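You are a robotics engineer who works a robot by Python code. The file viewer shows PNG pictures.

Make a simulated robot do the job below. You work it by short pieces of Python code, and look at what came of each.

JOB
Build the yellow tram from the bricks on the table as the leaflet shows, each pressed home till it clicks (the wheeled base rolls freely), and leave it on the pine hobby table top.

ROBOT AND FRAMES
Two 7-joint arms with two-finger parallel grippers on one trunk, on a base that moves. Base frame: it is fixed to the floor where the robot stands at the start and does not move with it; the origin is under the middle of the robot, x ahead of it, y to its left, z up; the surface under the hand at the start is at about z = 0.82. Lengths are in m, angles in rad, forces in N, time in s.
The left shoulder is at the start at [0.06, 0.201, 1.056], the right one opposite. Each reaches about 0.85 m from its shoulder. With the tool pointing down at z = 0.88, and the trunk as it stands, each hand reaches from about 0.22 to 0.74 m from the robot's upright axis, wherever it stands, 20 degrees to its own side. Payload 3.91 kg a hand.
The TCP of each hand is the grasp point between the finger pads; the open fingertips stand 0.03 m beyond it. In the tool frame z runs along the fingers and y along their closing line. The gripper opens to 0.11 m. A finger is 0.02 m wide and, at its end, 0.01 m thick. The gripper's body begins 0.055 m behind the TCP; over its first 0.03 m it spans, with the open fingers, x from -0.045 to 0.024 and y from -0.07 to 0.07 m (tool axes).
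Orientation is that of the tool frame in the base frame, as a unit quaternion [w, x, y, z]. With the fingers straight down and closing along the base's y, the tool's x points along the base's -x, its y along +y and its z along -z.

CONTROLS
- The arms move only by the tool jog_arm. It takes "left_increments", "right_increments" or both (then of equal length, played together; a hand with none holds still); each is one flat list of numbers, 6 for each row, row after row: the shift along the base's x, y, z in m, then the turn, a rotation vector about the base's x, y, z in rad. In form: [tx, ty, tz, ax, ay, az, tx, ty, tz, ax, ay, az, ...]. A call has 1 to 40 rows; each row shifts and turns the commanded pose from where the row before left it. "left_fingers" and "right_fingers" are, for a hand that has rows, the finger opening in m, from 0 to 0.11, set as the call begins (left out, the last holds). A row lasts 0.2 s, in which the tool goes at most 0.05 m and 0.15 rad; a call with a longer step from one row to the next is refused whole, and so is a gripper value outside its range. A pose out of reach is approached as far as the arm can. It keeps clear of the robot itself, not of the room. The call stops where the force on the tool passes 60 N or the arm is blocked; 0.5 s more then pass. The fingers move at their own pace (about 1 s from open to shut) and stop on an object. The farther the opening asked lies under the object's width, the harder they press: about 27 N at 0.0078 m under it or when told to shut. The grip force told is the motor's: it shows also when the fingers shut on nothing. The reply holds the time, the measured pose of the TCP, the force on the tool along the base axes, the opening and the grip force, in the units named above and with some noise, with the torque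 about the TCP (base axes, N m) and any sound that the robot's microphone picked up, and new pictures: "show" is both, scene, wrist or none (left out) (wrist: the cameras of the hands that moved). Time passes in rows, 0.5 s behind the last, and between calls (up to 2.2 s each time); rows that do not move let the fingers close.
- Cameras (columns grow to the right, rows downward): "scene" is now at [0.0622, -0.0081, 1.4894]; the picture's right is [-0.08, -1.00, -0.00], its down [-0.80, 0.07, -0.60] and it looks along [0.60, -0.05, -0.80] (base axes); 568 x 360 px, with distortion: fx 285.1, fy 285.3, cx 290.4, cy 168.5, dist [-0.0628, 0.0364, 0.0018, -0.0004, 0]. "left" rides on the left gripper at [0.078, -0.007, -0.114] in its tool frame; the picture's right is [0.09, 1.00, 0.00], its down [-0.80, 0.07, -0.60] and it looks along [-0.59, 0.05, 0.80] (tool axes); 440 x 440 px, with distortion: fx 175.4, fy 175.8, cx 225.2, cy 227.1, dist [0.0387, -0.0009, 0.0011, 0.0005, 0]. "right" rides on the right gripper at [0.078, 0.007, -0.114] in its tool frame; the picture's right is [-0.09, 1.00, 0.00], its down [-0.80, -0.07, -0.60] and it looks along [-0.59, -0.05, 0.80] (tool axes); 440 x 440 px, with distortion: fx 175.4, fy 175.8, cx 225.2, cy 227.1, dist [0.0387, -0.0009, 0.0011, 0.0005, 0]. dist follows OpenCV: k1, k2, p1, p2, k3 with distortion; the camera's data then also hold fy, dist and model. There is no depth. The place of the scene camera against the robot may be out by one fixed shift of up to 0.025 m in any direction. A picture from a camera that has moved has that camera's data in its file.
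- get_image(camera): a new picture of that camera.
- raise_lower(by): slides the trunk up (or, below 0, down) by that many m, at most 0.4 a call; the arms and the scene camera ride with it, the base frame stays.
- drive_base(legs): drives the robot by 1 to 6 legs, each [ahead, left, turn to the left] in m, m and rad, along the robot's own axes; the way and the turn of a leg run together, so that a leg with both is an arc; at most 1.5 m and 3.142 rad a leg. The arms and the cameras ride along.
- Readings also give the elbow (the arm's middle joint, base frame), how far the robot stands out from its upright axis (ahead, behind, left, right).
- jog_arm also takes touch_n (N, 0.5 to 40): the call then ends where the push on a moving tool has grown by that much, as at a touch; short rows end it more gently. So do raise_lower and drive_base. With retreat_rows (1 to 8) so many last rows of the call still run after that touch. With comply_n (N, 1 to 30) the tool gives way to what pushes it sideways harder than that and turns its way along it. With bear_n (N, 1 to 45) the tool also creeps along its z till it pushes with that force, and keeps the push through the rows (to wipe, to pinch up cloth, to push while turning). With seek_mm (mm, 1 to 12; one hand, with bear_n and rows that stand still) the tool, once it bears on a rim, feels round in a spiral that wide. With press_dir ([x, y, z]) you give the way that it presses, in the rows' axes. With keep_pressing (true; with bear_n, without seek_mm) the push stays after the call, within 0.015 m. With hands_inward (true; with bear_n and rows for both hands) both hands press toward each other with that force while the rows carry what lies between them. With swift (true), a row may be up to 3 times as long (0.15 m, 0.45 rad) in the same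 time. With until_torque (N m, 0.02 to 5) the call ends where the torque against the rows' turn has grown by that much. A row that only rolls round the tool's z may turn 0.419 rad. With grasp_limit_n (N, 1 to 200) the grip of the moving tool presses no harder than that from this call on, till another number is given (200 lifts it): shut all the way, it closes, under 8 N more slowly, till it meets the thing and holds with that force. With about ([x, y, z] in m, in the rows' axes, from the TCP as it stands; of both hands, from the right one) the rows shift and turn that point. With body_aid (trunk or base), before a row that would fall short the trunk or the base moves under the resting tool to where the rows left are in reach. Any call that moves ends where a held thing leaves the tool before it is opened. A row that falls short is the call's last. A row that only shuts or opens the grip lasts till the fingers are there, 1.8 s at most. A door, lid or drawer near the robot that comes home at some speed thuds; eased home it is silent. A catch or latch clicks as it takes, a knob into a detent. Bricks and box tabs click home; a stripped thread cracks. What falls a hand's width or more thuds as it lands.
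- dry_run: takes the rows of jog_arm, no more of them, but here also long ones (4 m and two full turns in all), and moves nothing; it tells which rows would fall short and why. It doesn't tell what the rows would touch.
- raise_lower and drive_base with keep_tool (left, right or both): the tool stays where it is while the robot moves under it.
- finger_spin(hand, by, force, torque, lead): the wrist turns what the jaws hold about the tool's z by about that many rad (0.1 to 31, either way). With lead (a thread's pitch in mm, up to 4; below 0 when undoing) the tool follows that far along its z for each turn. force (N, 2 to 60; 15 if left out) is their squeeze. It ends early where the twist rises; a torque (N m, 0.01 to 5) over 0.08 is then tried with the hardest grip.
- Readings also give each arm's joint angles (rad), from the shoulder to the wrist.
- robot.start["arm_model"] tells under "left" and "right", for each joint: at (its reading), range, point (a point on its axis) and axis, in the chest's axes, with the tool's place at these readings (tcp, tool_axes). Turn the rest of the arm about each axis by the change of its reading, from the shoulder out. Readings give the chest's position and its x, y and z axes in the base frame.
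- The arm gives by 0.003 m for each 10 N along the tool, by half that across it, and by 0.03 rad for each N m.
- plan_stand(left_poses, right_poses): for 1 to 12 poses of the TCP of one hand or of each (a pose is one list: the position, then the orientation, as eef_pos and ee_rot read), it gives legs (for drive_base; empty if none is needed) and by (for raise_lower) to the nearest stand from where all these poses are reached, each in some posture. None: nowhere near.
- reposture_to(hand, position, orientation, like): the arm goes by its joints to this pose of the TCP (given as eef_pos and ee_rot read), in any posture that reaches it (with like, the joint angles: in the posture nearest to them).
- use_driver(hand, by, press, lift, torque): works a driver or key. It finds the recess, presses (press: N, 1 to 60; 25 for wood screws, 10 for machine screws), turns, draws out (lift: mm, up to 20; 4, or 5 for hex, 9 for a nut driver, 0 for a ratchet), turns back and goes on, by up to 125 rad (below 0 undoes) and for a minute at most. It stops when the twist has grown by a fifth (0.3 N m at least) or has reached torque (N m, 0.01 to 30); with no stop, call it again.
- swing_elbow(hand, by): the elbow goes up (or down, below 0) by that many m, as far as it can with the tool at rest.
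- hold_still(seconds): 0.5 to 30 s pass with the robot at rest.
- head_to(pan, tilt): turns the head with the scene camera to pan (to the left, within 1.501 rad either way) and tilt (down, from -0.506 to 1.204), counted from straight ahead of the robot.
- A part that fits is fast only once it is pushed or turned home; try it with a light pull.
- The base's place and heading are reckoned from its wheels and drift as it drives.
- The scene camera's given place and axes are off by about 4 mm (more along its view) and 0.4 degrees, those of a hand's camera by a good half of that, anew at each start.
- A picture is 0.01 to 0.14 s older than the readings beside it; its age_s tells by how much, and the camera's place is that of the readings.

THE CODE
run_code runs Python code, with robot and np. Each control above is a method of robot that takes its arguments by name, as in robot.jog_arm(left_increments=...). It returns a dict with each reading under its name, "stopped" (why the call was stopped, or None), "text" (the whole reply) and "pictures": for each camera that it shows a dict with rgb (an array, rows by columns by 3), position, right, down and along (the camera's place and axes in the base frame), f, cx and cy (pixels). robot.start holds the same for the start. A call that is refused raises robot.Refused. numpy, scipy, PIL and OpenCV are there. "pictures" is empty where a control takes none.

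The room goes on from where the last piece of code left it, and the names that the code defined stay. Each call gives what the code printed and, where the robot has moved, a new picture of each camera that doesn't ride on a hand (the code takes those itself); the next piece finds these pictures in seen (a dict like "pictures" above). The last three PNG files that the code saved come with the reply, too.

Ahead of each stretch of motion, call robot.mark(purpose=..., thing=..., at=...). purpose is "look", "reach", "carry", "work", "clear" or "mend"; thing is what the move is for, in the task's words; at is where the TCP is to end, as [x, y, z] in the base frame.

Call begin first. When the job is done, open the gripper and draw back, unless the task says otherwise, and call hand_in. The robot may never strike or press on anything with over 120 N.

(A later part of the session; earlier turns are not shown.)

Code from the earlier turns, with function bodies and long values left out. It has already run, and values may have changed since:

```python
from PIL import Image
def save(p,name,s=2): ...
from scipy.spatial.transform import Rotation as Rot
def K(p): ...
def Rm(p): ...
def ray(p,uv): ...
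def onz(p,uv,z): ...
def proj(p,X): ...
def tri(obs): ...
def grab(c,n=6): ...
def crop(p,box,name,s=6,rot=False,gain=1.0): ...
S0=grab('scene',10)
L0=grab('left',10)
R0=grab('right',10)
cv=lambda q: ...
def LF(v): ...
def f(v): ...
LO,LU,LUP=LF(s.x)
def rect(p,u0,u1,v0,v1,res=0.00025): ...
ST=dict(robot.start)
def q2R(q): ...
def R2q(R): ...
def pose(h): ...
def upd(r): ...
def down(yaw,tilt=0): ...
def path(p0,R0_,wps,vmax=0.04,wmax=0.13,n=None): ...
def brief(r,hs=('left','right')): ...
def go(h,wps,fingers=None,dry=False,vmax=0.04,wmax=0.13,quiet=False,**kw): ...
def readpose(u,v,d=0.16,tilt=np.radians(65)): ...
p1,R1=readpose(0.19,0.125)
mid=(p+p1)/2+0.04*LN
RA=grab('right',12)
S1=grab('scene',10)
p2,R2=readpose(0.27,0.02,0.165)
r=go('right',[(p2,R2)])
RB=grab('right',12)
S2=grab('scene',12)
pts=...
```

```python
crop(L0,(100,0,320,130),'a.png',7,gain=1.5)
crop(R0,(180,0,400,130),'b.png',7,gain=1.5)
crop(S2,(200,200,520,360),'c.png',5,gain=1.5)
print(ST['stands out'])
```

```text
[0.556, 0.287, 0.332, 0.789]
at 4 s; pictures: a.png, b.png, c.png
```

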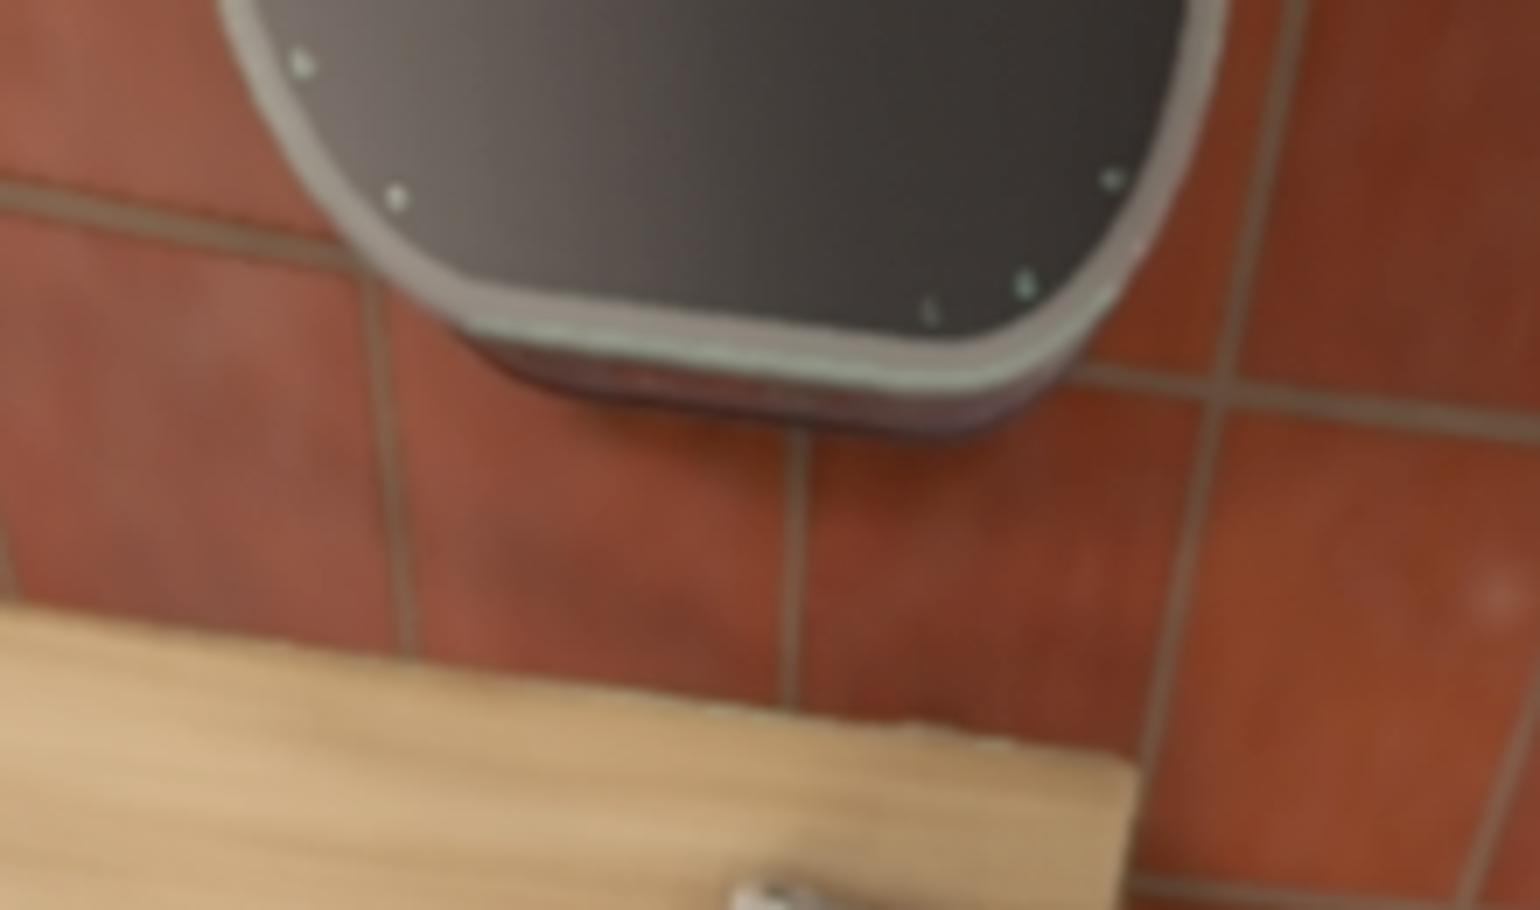

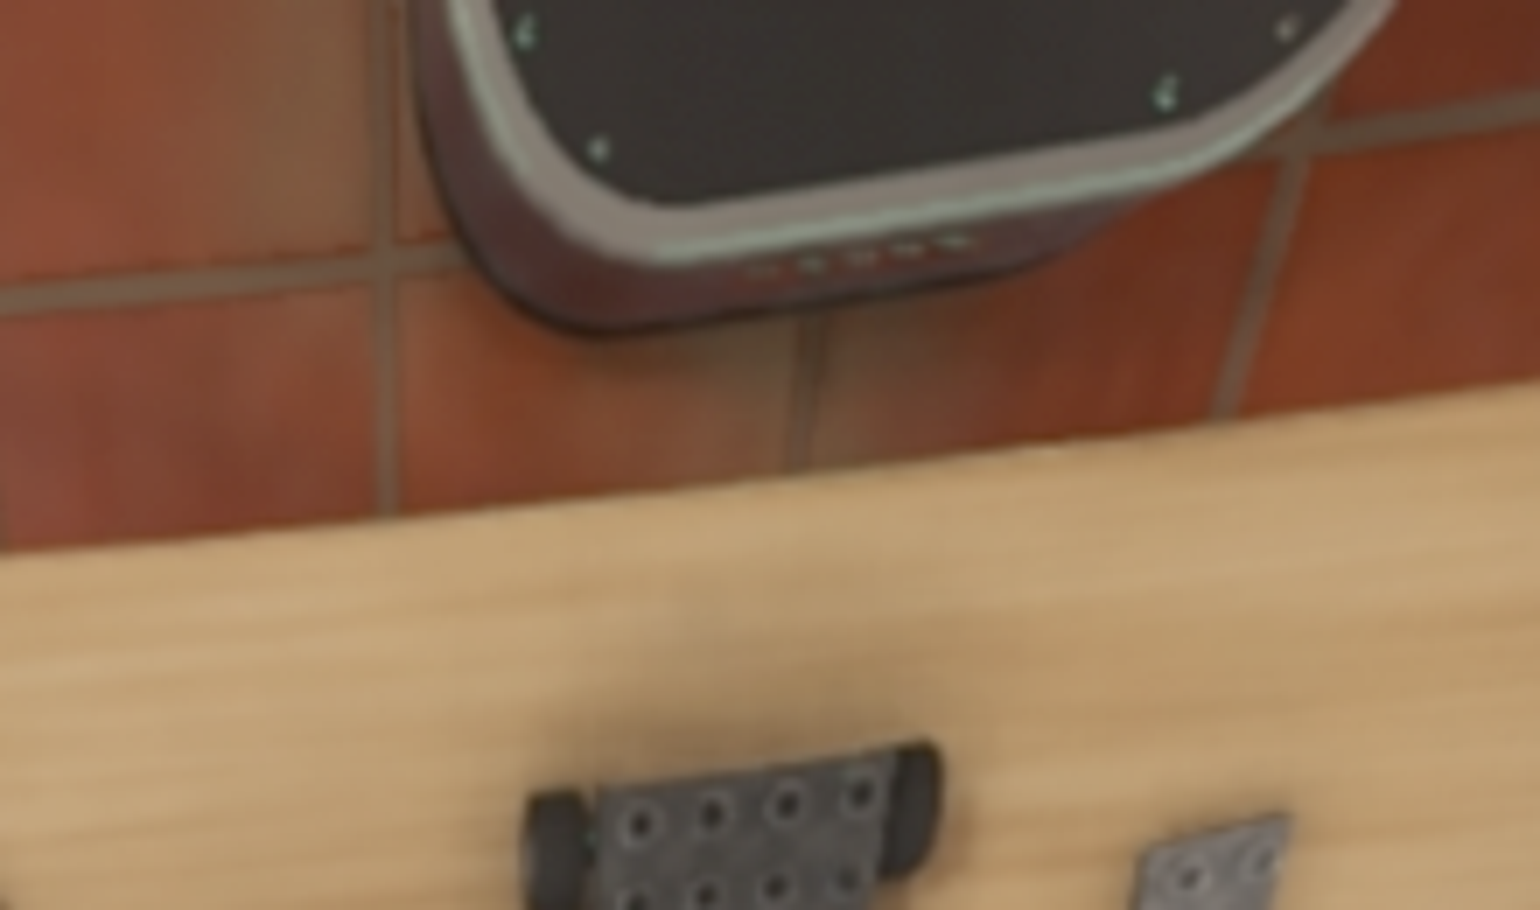

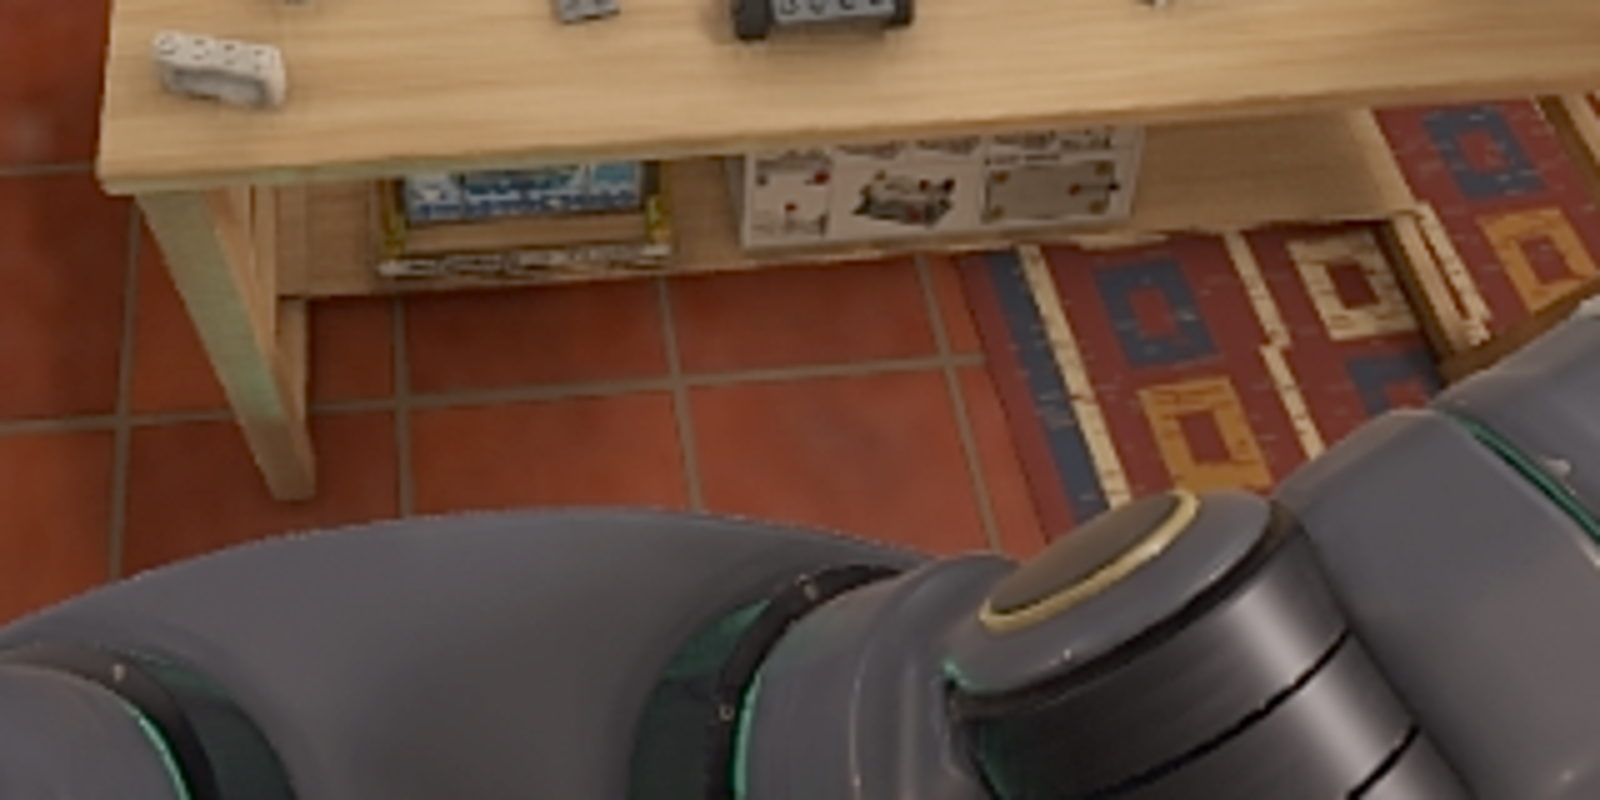

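```python
l=lambda x,y:(100+x/7-.5,y/7-.5); rr=lambda x,y:(180+x/7-.5,y/7-.5); sc=lambda x,y:(200+x/5-.5,200+y/5-.5)
for a,b in [((302,63),(525,32)),((397,197),(598,148)),((930,310),(1166,92)),((1113,180),(1287,27))]:
    print(tri([(L0,l(*a)),(R0,rr(*b))]))
print(tri([(L0,l(1025,285)),(R0,rr(1166,92))]))
for z in (0.2,0.25,0.3):
    print(z,np.round(onz(L0,[l(220,0),l(350,245),l(470,330),l(700,365),l(960,395),l(1100,315),l(1225,20)],z),3).tolist())
print('bottom',onz(L0,[l(570,395),l(950,435)],0.03))
print('leg foot',onz(S2,[sc(275,498),sc(315,497),sc(1440,385)],0.0))
for z in (0.1,0.15,0.2,0.25,0.3): print('shelf',z,np.round(onz(S2,[sc(305,298),sc(1390,222)],z),3).tolist())
print('table edge',onz(L0,[l(0,603),l(1135,765)],0.82),onz(R0,[rr(0,552),rr(1535,380)],0.82))
```

```text
(array([ 0.1596666 , -0.20341685,  0.23222539]), [array([0.2, 1.1]), array([-0. , -1.1])])
(array([ 0.1973299 , -0.16563707,  0.2290412 ]), [array([0.2, 1.2]), array([ 0. , -1.2])])
(array([0.20925127, 0.11151807, 0.22441864]), [array([-0. ,  1.1]), array([ 0.3, -1.4])])
(array([0.15915689, 0.20812917, 0.13815278]), [array([-1.5,  8.9]), array([  3.7, -10.7])])
(array([0.18025354, 0.16957996, 0.09740017]), [array([-0.3,  3. ]), array([ 0.9, -3.6])])
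0.2 [[0.136, -0.25, 0.2], [0.209, -0.202, 0.2], [0.234, -0.142, 0.2], [0.235, -0.015, 0.2], [0.233, 0.132, 0.2], [0.197, 0.206, 0.2], [0.095, 0.247, 0.2]]
0.25 [[0.147, -0.232, 0.25], [0.217, -0.187, 0.25], [0.24, -0.13, 0.25], [0.241, -0.009, 0.25], [0.239, 0.131, 0.25], [0.205, 0.2, 0.25], [0.109, 0.24, 0.25]]
0.3 [[0.158, -0.214, 0.3], [0.224, -0.172, 0.3], [0.246, -0.118, 0.3], [0.247, -0.004, 0.3], [0.246, 0.129, 0.3], [0.213, 0.195, 0.3], [0.122, 0.232, 0.3]]
bottom [[ 0.23572356 -0.12064797  0.03      ]
 [ 0.23117233  0.13439398  0.03      ]]
leg foot [[ 0.39467438  0.14108069  0.        ]
 [ 0.39247995  0.10192616  0.        ]
 [ 0.39535827 -1.06151741  0.        ]]
shelf 0.1 [[0.557, 0.099, 0.1], [0.536, -1.02, 0.1]]
shelf 0.15 [[0.539, 0.095, 0.15], [0.518, -0.984, 0.15]]
shelf 0.2 [[0.521, 0.091, 0.2], [0.501, -0.948, 0.2]]
shelf 0.25 [[0.503, 0.087, 0.25], [0.484, -0.911, 0.25]]
shelf 0.3 [[0.486, 0.084, 0.3], [0.467, -0.875, 0.3]]
table edge [[ 0.36516003 -0.1028217   0.82      ]
 [ 0.36966865  0.16078424  0.82      ]] [[ 0.36209637 -0.39171369  0.82      ]
 [ 0.36911372 -0.07289303  0.82      ]]
at 4 s; pictures: none, as the robot has not moved
```

```python
AM=robot.start['arm_model']
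def fk(h,q,stand=None):
    m=AM[h]; R=np.eye(3); t=np.zeros(3); pts=[]
    for i in range(7):
        a=np.array(m['axis'][i]);a=a/np.linalg.norm(a);p=np.array(m['point'][i])
        pts.append(R@p+t)
        Ri=Rot.from_rotvec(a*(q[i]-m['at'][i])).as_matrix()
        t=t+R@(p-Ri@p); R=R@Ri
    pts.append(R@np.array(m['tcp'])+t); T=R@np.array(m['tool_axes']).T
    pts=np.array(pts)
    if stand is None: C=np.array(ST['chest axes']).T; c=np.array(ST['chest position'])
    else: C=Rot.from_euler('z',stand[2]).as_matrix(); c=np.array([stand[0],stand[1],stand[3]])
    return pts@C.T+c, C@T
print(fk('right',ST['right_joint angles'])[0][[3,7]],ST['right_elbow'],ST['right_eef_pos'])
TA=LO+LUP*.302; TB=TA+LU*.425
def segd(a,b,c,d):
    s=np.linspace(0,1,25)[:,None]; P=a+(b-a)*s; t=np.clip((P-c)@(d-c)/((d-c)@(d-c)),0,1)[:,None]
    return np.linalg.norm(P-(c+t*(d-c)),axis=1).min()
def elbow_up(sh,w):
    l1,l2=0.338,0.312; D=np.linalg.norm(w-sh)
    if D>l1+l2: return None
    e=(w-sh)/D; a=(l1*l1-l2*l2+D*D)/(2*D); hgt=np.sqrt(l1*l1-a*a); n=np.array([0,0,1.])-e*e[2]; n/=np.linalg.norm(n)
    return sh+e*a+n*hgt
PP={k:onz(S1,[(220+u/6-.5,60+v/6-.5)],0.82+h)[0]+[0,0.01,0] for k,(u,v,h) in pts.items()}
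PP['w24?']=np.array([.82,-.68,.82])
for st in [(0.15,-0.30,35,1.145),(0.15,-0.30,45,1.145),(0.17,-0.32,40,1.145),(0.17,-0.32,30,1.145),(0.15,-0.25,45,1.145)]:
    C=Rot.from_euler('z',st[2],degrees=True); c=np.array([st[0],st[1],st[3]])
    sh=c+C.apply([.058,-.201,0]); shl=c+C.apply([.058,.201,0]); o=[]
    for k,P in PP.items():
        w=np.array([P[0],P[1],0.852+.205]); e=elbow_up(sh,w)
        o.append('%s R%.2f L%.2f c%.3f'%(k,np.linalg.norm(w-sh),np.linalg.norm(w-shl),-1 if e is None else min(segd(e,w,TA,TB),segd(sh,e,TA,TB))))
    print(st,np.round(sh,3),'; '.join(o),'\n')
```

```text
[[ 0.17592403 -0.49938307  1.16867524]
 [ 0.50498068 -0.6801391   0.947763  ]] [0.1735, -0.4972, 1.1704] [0.5062, -0.6815, 0.9459]
(0.15, -0.3, 35, 1.145) [ 0.313 -0.431  1.145] y23A R0.59 L0.76 c0.143; y24B R0.59 L0.80 c0.134; y23C R0.52 L0.80 c0.168; y23D R0.56 L0.88 c0.152; redE R0.48 L0.79 c0.143; blkF R0.49 L0.83 c0.120; w44G R0.61 L0.71 c0.156; w44H R0.44 L0.66 c0.149; ywI R0.49 L0.66 c0.192; ywJ R0.43 L0.57 c0.192; wwK R0.36 L0.55 c0.128; y23L R0.51 L0.57 c0.216; redM R0.46 L0.56 c0.219; slN R0.63 L0.67 c0.170; slO R0.61 L0.60 c0.203; y24P R0.54 L0.52 c0.230; rndQ R0.52 L0.44 c0.249; wwR R0.54 L0.39 c0.257; g26S R0.38 L0.41 c0.250; base R0.28 L0.43 c0.169; w24? R0.57 L0.94 c0.096 

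(0.15, -0.3, 45, 1.145) [ 0.333 -0.401  1.145] y23A R0.56 L0.79 c0.156; y24B R0.56 L0.83 c0.145; y23C R0.50 L0.83 c0.167; y23D R0.55 L0.90 c0.155; redE R0.47 L0.82 c0.150; blkF R0.48 L0.85 c0.125; w44G R0.57 L0.75 c0.171; w44H R0.41 L0.69 c0.157; ywI R0.46 L0.69 c0.190; ywJ R0.39 L0.60 c0.200; wwK R0.33 L0.58 c0.131; y23L R0.47 L0.60 c0.212; redM R0.43 L0.59 c0.213; slN R0.59 L0.70 c0.185; slO R0.58 L0.63 c0.208; y24P R0.51 L0.55 c0.225; rndQ R0.48 L0.47 c0.237; wwR R0.51 L0.43 c0.241; g26S R0.35 L0.44 c0.236; base R0.25 L0.46 c0.170; w24? R0.57 L0.96 c0.101 

(0.17, -0.32, 40, 1.145) [ 0.344 -0.437  1.145] y23A R0.56 L0.76 c0.145; y24B R0.56 L0.80 c0.141; y23C R0.49 L0.79 c0.168; y23D R0.53 L0.87 c0.160; redE R0.45 L0.78 c0.152; blkF R0.46 L0.81 c0.128; w44G R0.58 L0.71 c0.153; w44H R0.41 L0.65 c0.155; ywI R0.47 L0.65 c0.182; ywJ R0.41 L0.56 c0.195; wwK R0.34 L0.54 c0.129; y23L R0.49 L0.57 c0.200; redM R0.44 L0.55 c0.203; slN R0.61 L0.67 c0.162; slO R0.60 L0.60 c0.187; y24P R0.53 L0.52 c0.211; rndQ R0.52 L0.44 c0.226; wwR R0.54 L0.41 c0.232; g26S R0.38 L0.41 c0.228; base R0.27 L0.42 c0.169; w24? R0.54 L0.92 c0.108 

(0.17, -0.32, 30, 1.145) [ 0.321 -0.465  1.145] y23A R0.60 L0.72 c0.132; y24B R0.59 L0.76 c0.131; y23C R0.52 L0.76 c0.169; y23D R0.55 L0.84 c0.157; redE R0.47 L0.75 c0.144; blkF R0.47 L0.79 c0.122; w44G R0.62 L0.68 c0.134; w44H R0.45 L0.62 c0.146; ywI R0.51 L0.62 c0.185; ywJ R0.44 L0.53 c0.186; wwK R0.37 L0.51 c0.125; y23L R0.53 L0.53 c0.204; redM R0.48 L0.52 c0.211; slN R0.65 L0.64 c-1.000; slO R0.64 L0.57 c0.178; y24P R0.57 L0.49 c0.216; rndQ R0.55 L0.41 c0.239; wwR R0.57 L0.37 c0.248; g26S R0.41 L0.37 c0.245; base R0.30 L0.39 c0.168; w24? R0.55 L0.90 c0.102 

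(0.15, -0.25, 45, 1.145) [ 0.333 -0.351  1.145] y23A R0.54 L0.80 c0.172; y24B R0.55 L0.84 c0.157; y23C R0.50 L0.85 c0.165; y23D R0.56 L0.93 c0.147; redE R0.47 L0.84 c0.150; blkF R0.49 L0.87 c0.124; w44G R0.54 L0.74 c0.193; w44H R0.40 L0.70 c0.161; ywI R0.44 L0.69 c0.201; ywJ R0.37 L0.60 c0.206; wwK R0.31 L0.60 c0.133; y23L R0.43 L0.60 c0.224; redM R0.39 L0.59 c0.223; slN R0.56 L0.70 c0.210; slO R0.54 L0.62 c0.227; y24P R0.46 L0.54 c0.236; rndQ R0.44 L0.46 c0.242; wwR R0.46 L0.41 c0.242; g26S R0.31 L0.44 c0.240; base R0.22 L0.47 c0.170; w24? R0.59 L0.99 c0.094
at 4 s; pictures: none, as the robot has not moved
```

```python
Image.fromarray(rect(RB,.21,.42,.0,.1,.00012)).save('c.png')
p3,R3=readpose(0.09,0.05,0.18,np.radians(52))
print(p3)
pw=np.array([0.33,-0.17,1.0])
go('right',[(p3,R3),(pw,down(-0.45))],dry=True)
robot.mark(purpose='look',thing='the leaflet',at=[float(x) for x in p3])
r=go('right',[(p3,R3)])
RC=grab('right',12)
Image.fromarray(rect(RC,-.0,.22,-.0,.19,.00016)).save('b.png')
```

```text
[ 0.45596942 -0.50874353  0.94595314]
15 every row is in reach
t 6.0 stopped: None
  right [0.4569, -0.5063, 0.9472] rpy [  0.3 -52.3  17.7] F [-0.9, 1.4, 0.2] T [0.0, -0.02, -0.02] gap 0.1099 gf 0.0
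  | right joints allow a turn about the tool's z of: [5.236, -2.443]
at 6 s; pictures: scene, c.png, b.png
```

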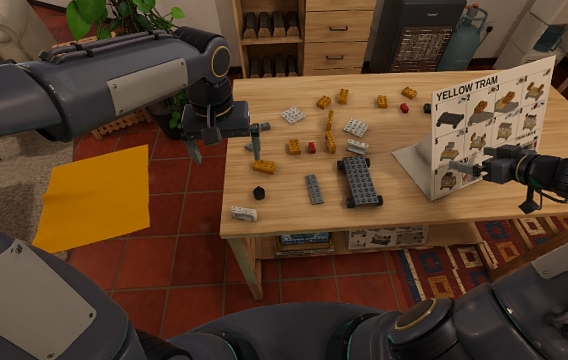

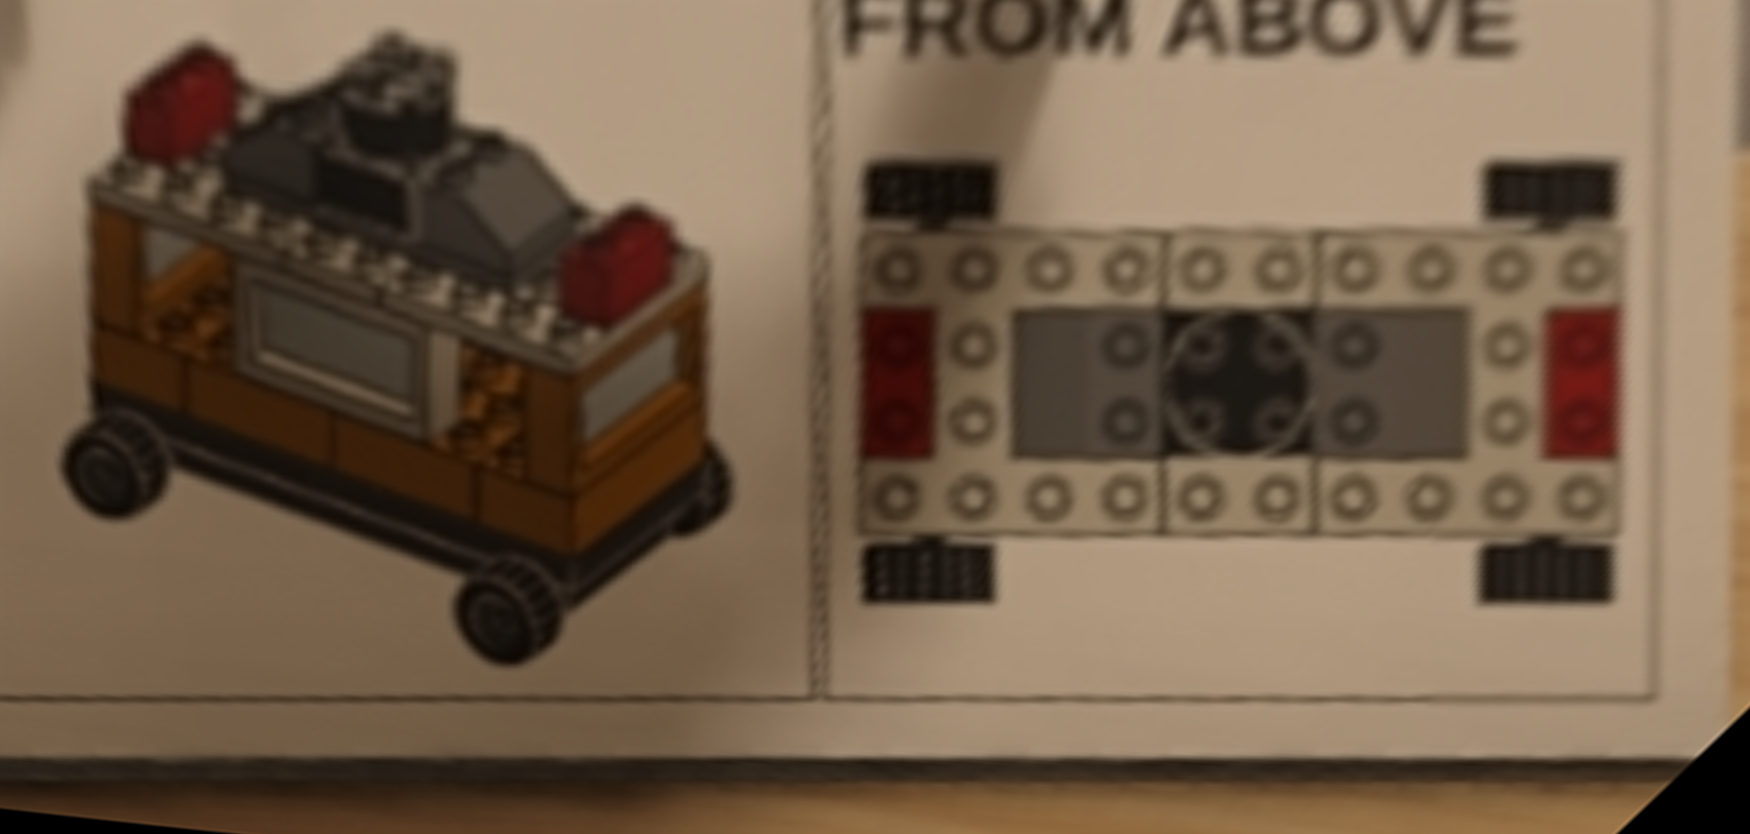

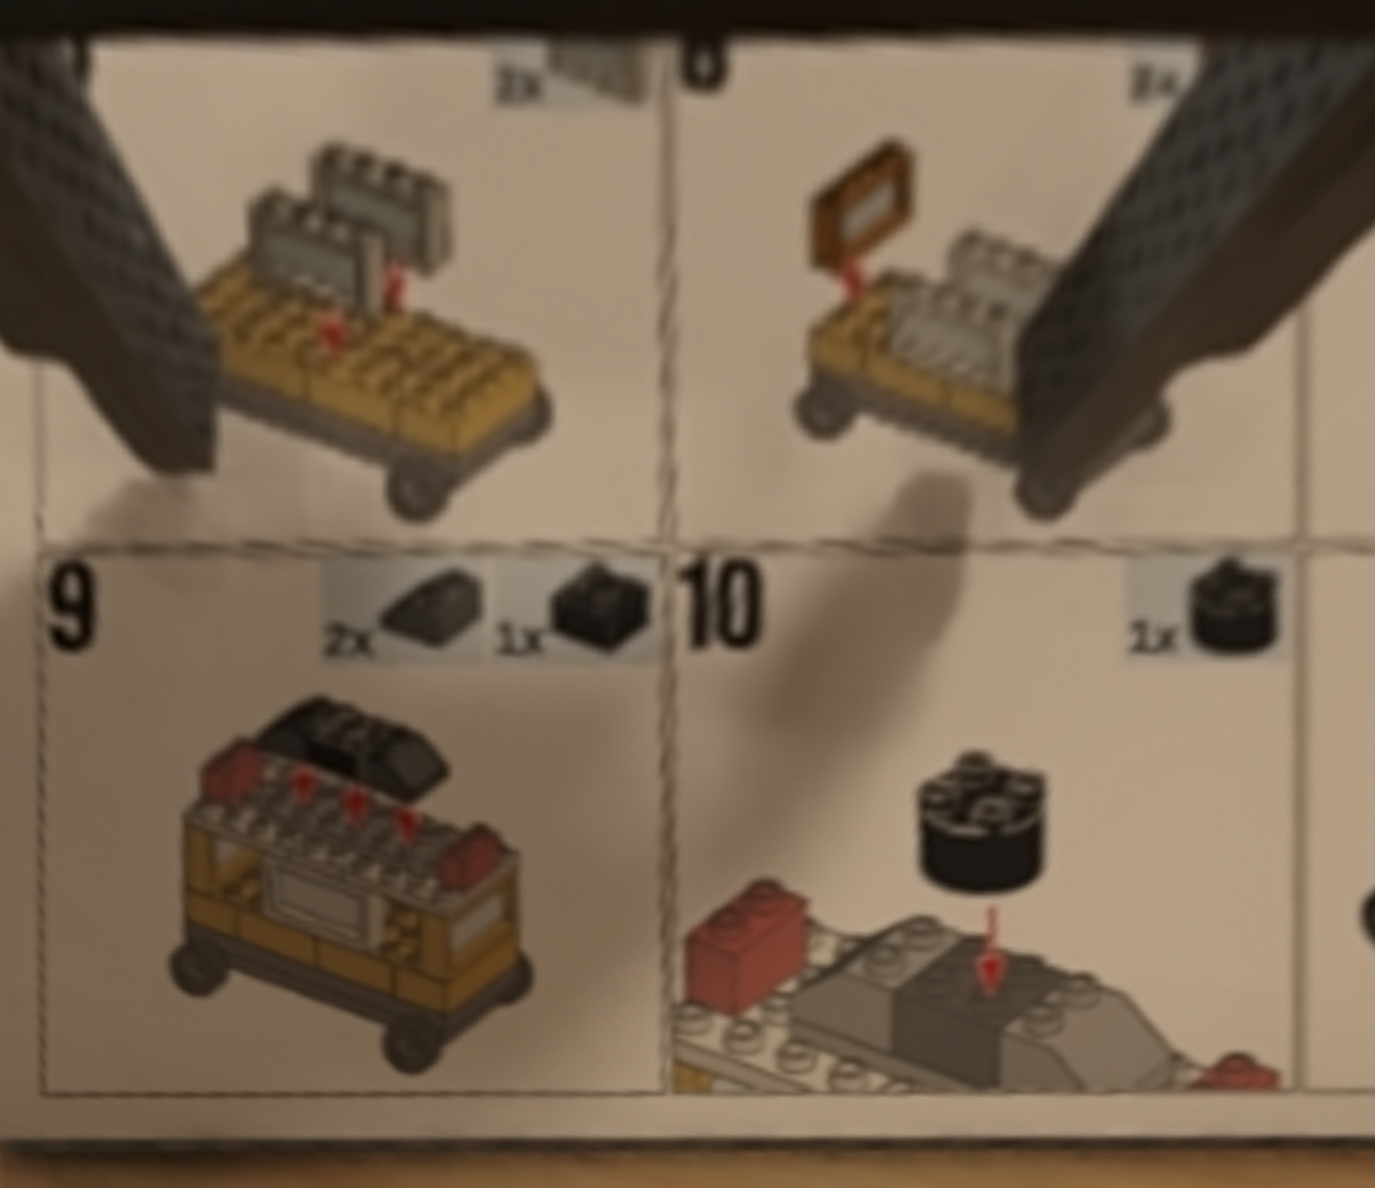

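```python
pw=np.array([0.35,-0.15,0.97])
robot.mark(purpose='reach',thing='the bricks on the table',at=[float(x) for x in pw])
r=go('right',[((0.39,-0.40,0.975),down(0.05,0.55)),(pw,down(-0.44))])
print(r['right_joint angles'],r['right_elbow'],r['trunk travel left (down, up)'])
RD1=grab('right',10)
r=upd(robot.raise_lower(by=0.088)); brief(r); print(r['chest position'])
RD2=grab('right',10); LD2=grab('left',10)
r=upd(robot.head_to(pan=-0.62,tilt=1.05))
S3=grab('scene',6)
crop(S3,(0,0,568,360),'a.png',3,gain=1.3)
crop(RD1,(0,0,440,280),'b.png',4,rot=True)
```

```text
t 8.7 stopped: None
  right [0.3497, -0.1494, 0.9708] rpy [ -0.5   0.1 -25.3] F [0.3, 0.3, 0.2] T [-0.02, 0.02, -0.03] gap 0.1099 gf 0.1
  | right joints allow a turn about the tool's z of: [2.094, -4.712]
[-0.127, 0.284, 0.201, 2.128, -0.499, 0.923, 1.108] [0.1532, -0.298, 1.3654] [-0.5, 0.09]
t 10.3 stopped: None
  left [0.4335, 0.1039, 1.1597] rpy [0.  0.1 0. ] F [0.6, -0.1, 0.7] T [-0.02, 0.03, 0.0] gap 0.1097 gf 0.0
  right [0.3507, -0.1508, 1.0568] rpy [ -0.3   0.2 -25.2] F [0.2, 0.8, -0.7] T [-0.04, -0.01, 0.04] gap 0.1099 gf 0.2
[0.0016, -0.0003, 1.144]
at 12 s; pictures: scene, a.png, b.png
```

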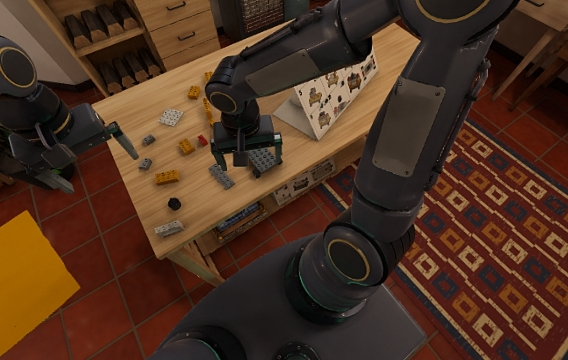

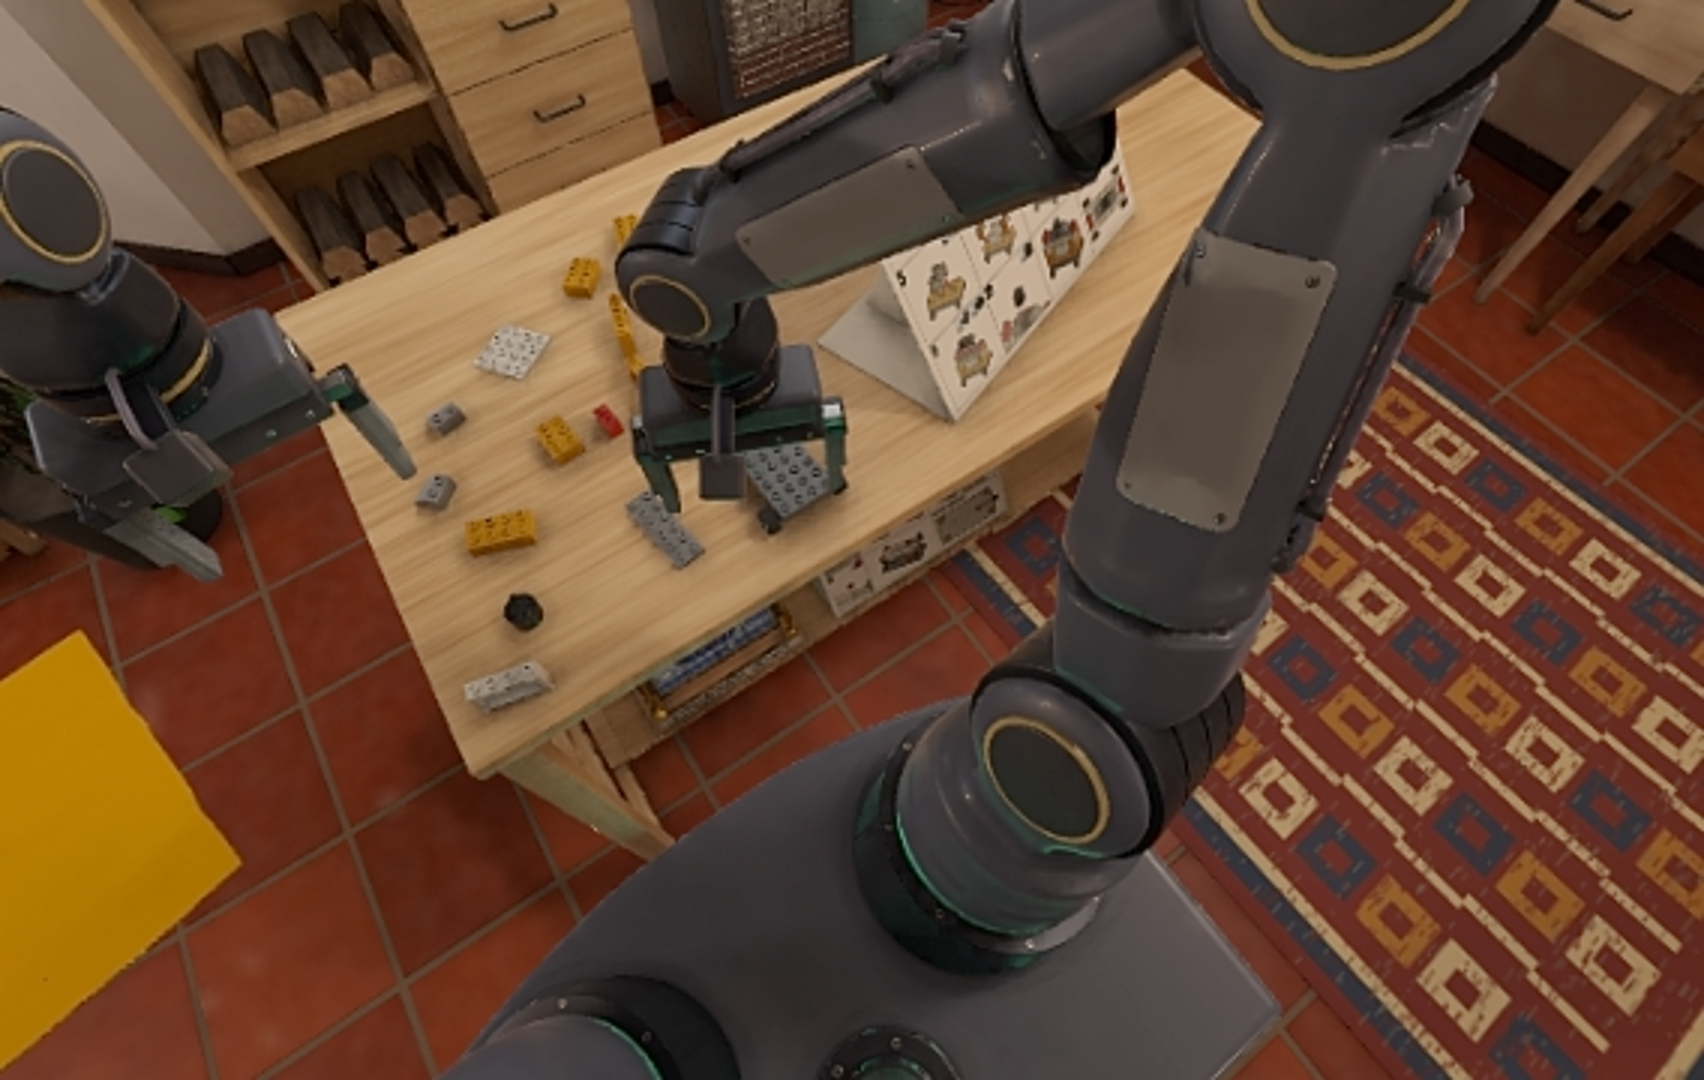

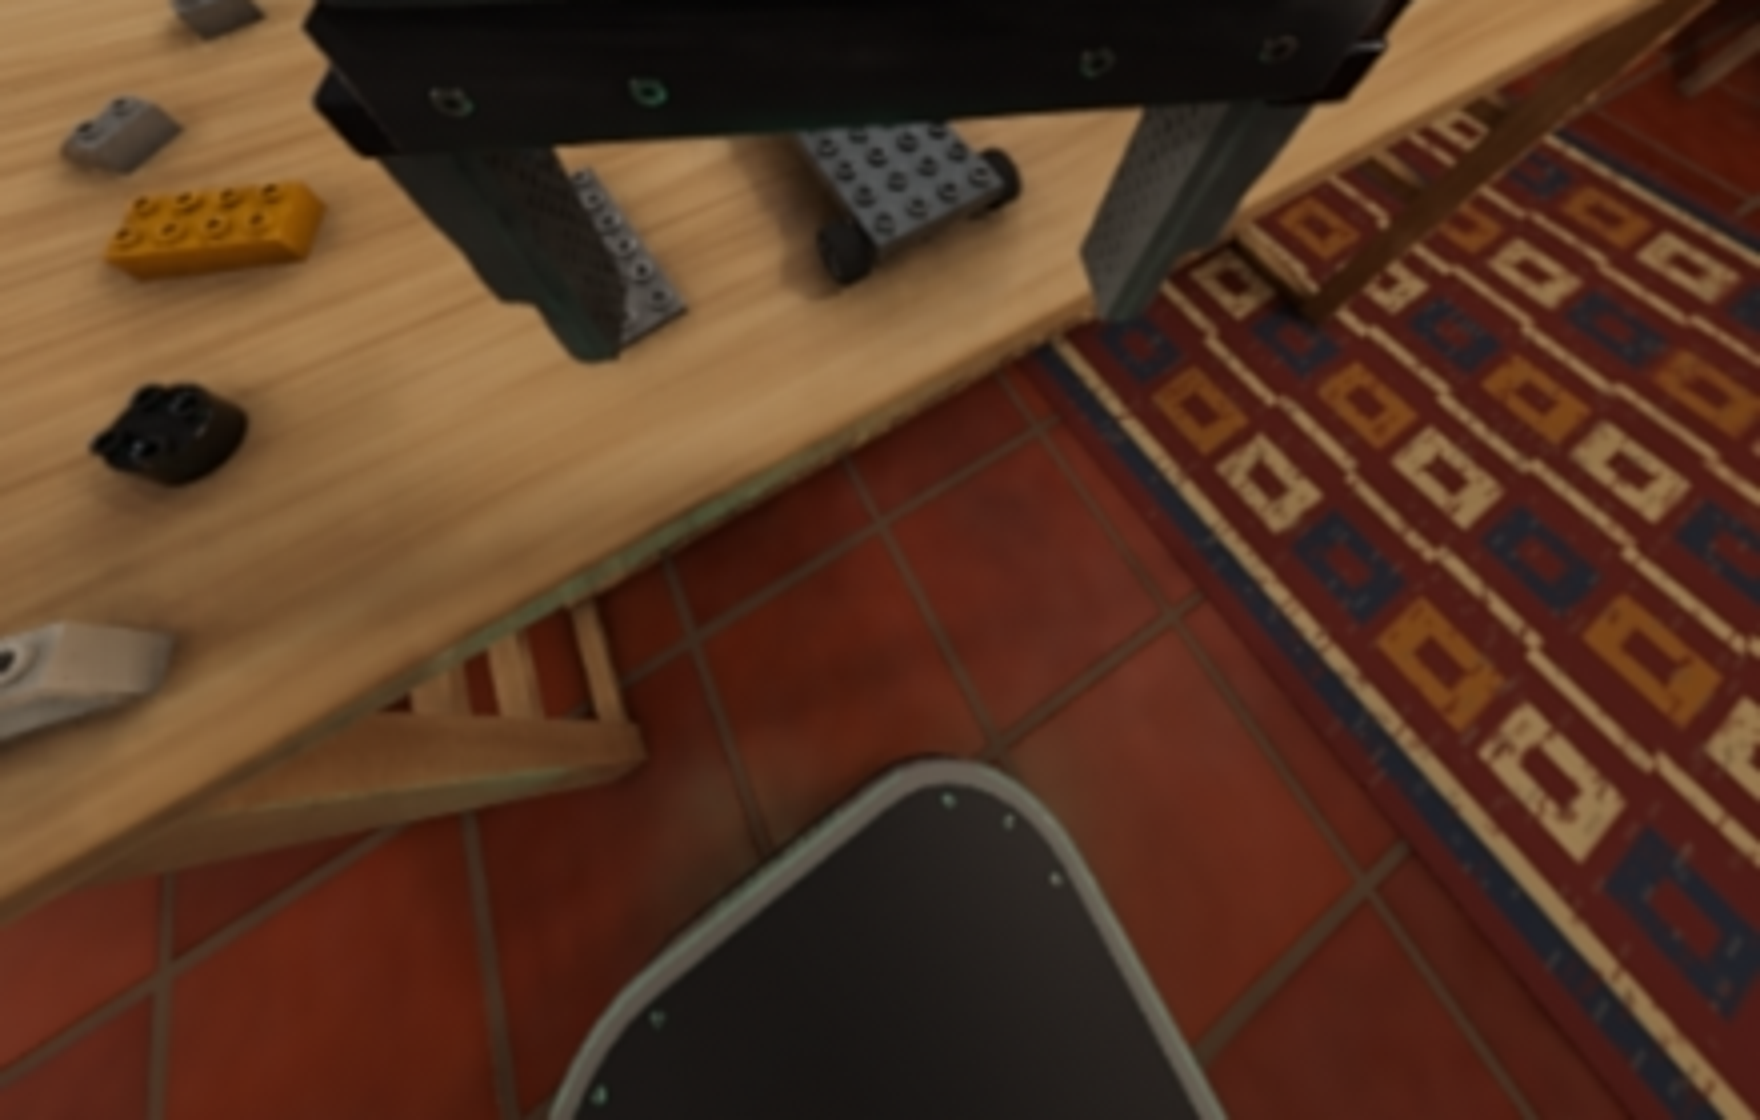

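```python
th=np.radians(35.5); V=np.array([[np.sin(th),-(1-np.cos(th))],[1-np.cos(th),np.sin(th)]])/th
leg=np.linalg.solve(V,[0.152,-0.295]); print(leg)
robot.mark(purpose='reach',thing='the bricks on the table',at=[0.52,-0.22,1.057])
r=upd(robot.drive_base(legs=[[float(leg[0]),float(leg[1]),float(th)]])); brief(r)
print(r['robot x, y, heading'],r['chest position'],r['right_elbow'],r['left_elbow'])
S4=grab('scene',8);R4=grab('right',10);L4=grab('left',10)
crop(S4,(0,0,568,360),'a.png',3,gain=1.3)
crop(R4,(0,0,440,280),'b.png',4,rot=True)
crop(L4,(0,0,440,280),'c.png',4,rot=True)
```

```text
[ 0.05571614 -0.33259065]
t 13.9 stopped: None
  left [0.4447, 0.04, 1.1621] rpy [ 0.   0.1 35.4] F [0.1, 0.0, 0.3] T [0.0, 0.0, -0.01] gap 0.1097 gf 0.0
  right [0.5238, -0.2132, 1.0586] rpy [-0.2  0.  10.1] F [-0.2, 0.3, 0.3] T [-0.05, 0.01, -0.02] gap 0.1099 gf 0.0
[0.1544, -0.2972, 0.619] [0.1535, -0.2939, 1.1437] [0.4526, -0.4531, 1.4552] [0.1498, 0.0237, 1.4551]
at 14 s; pictures: scene, a.png, b.png, c.png
```

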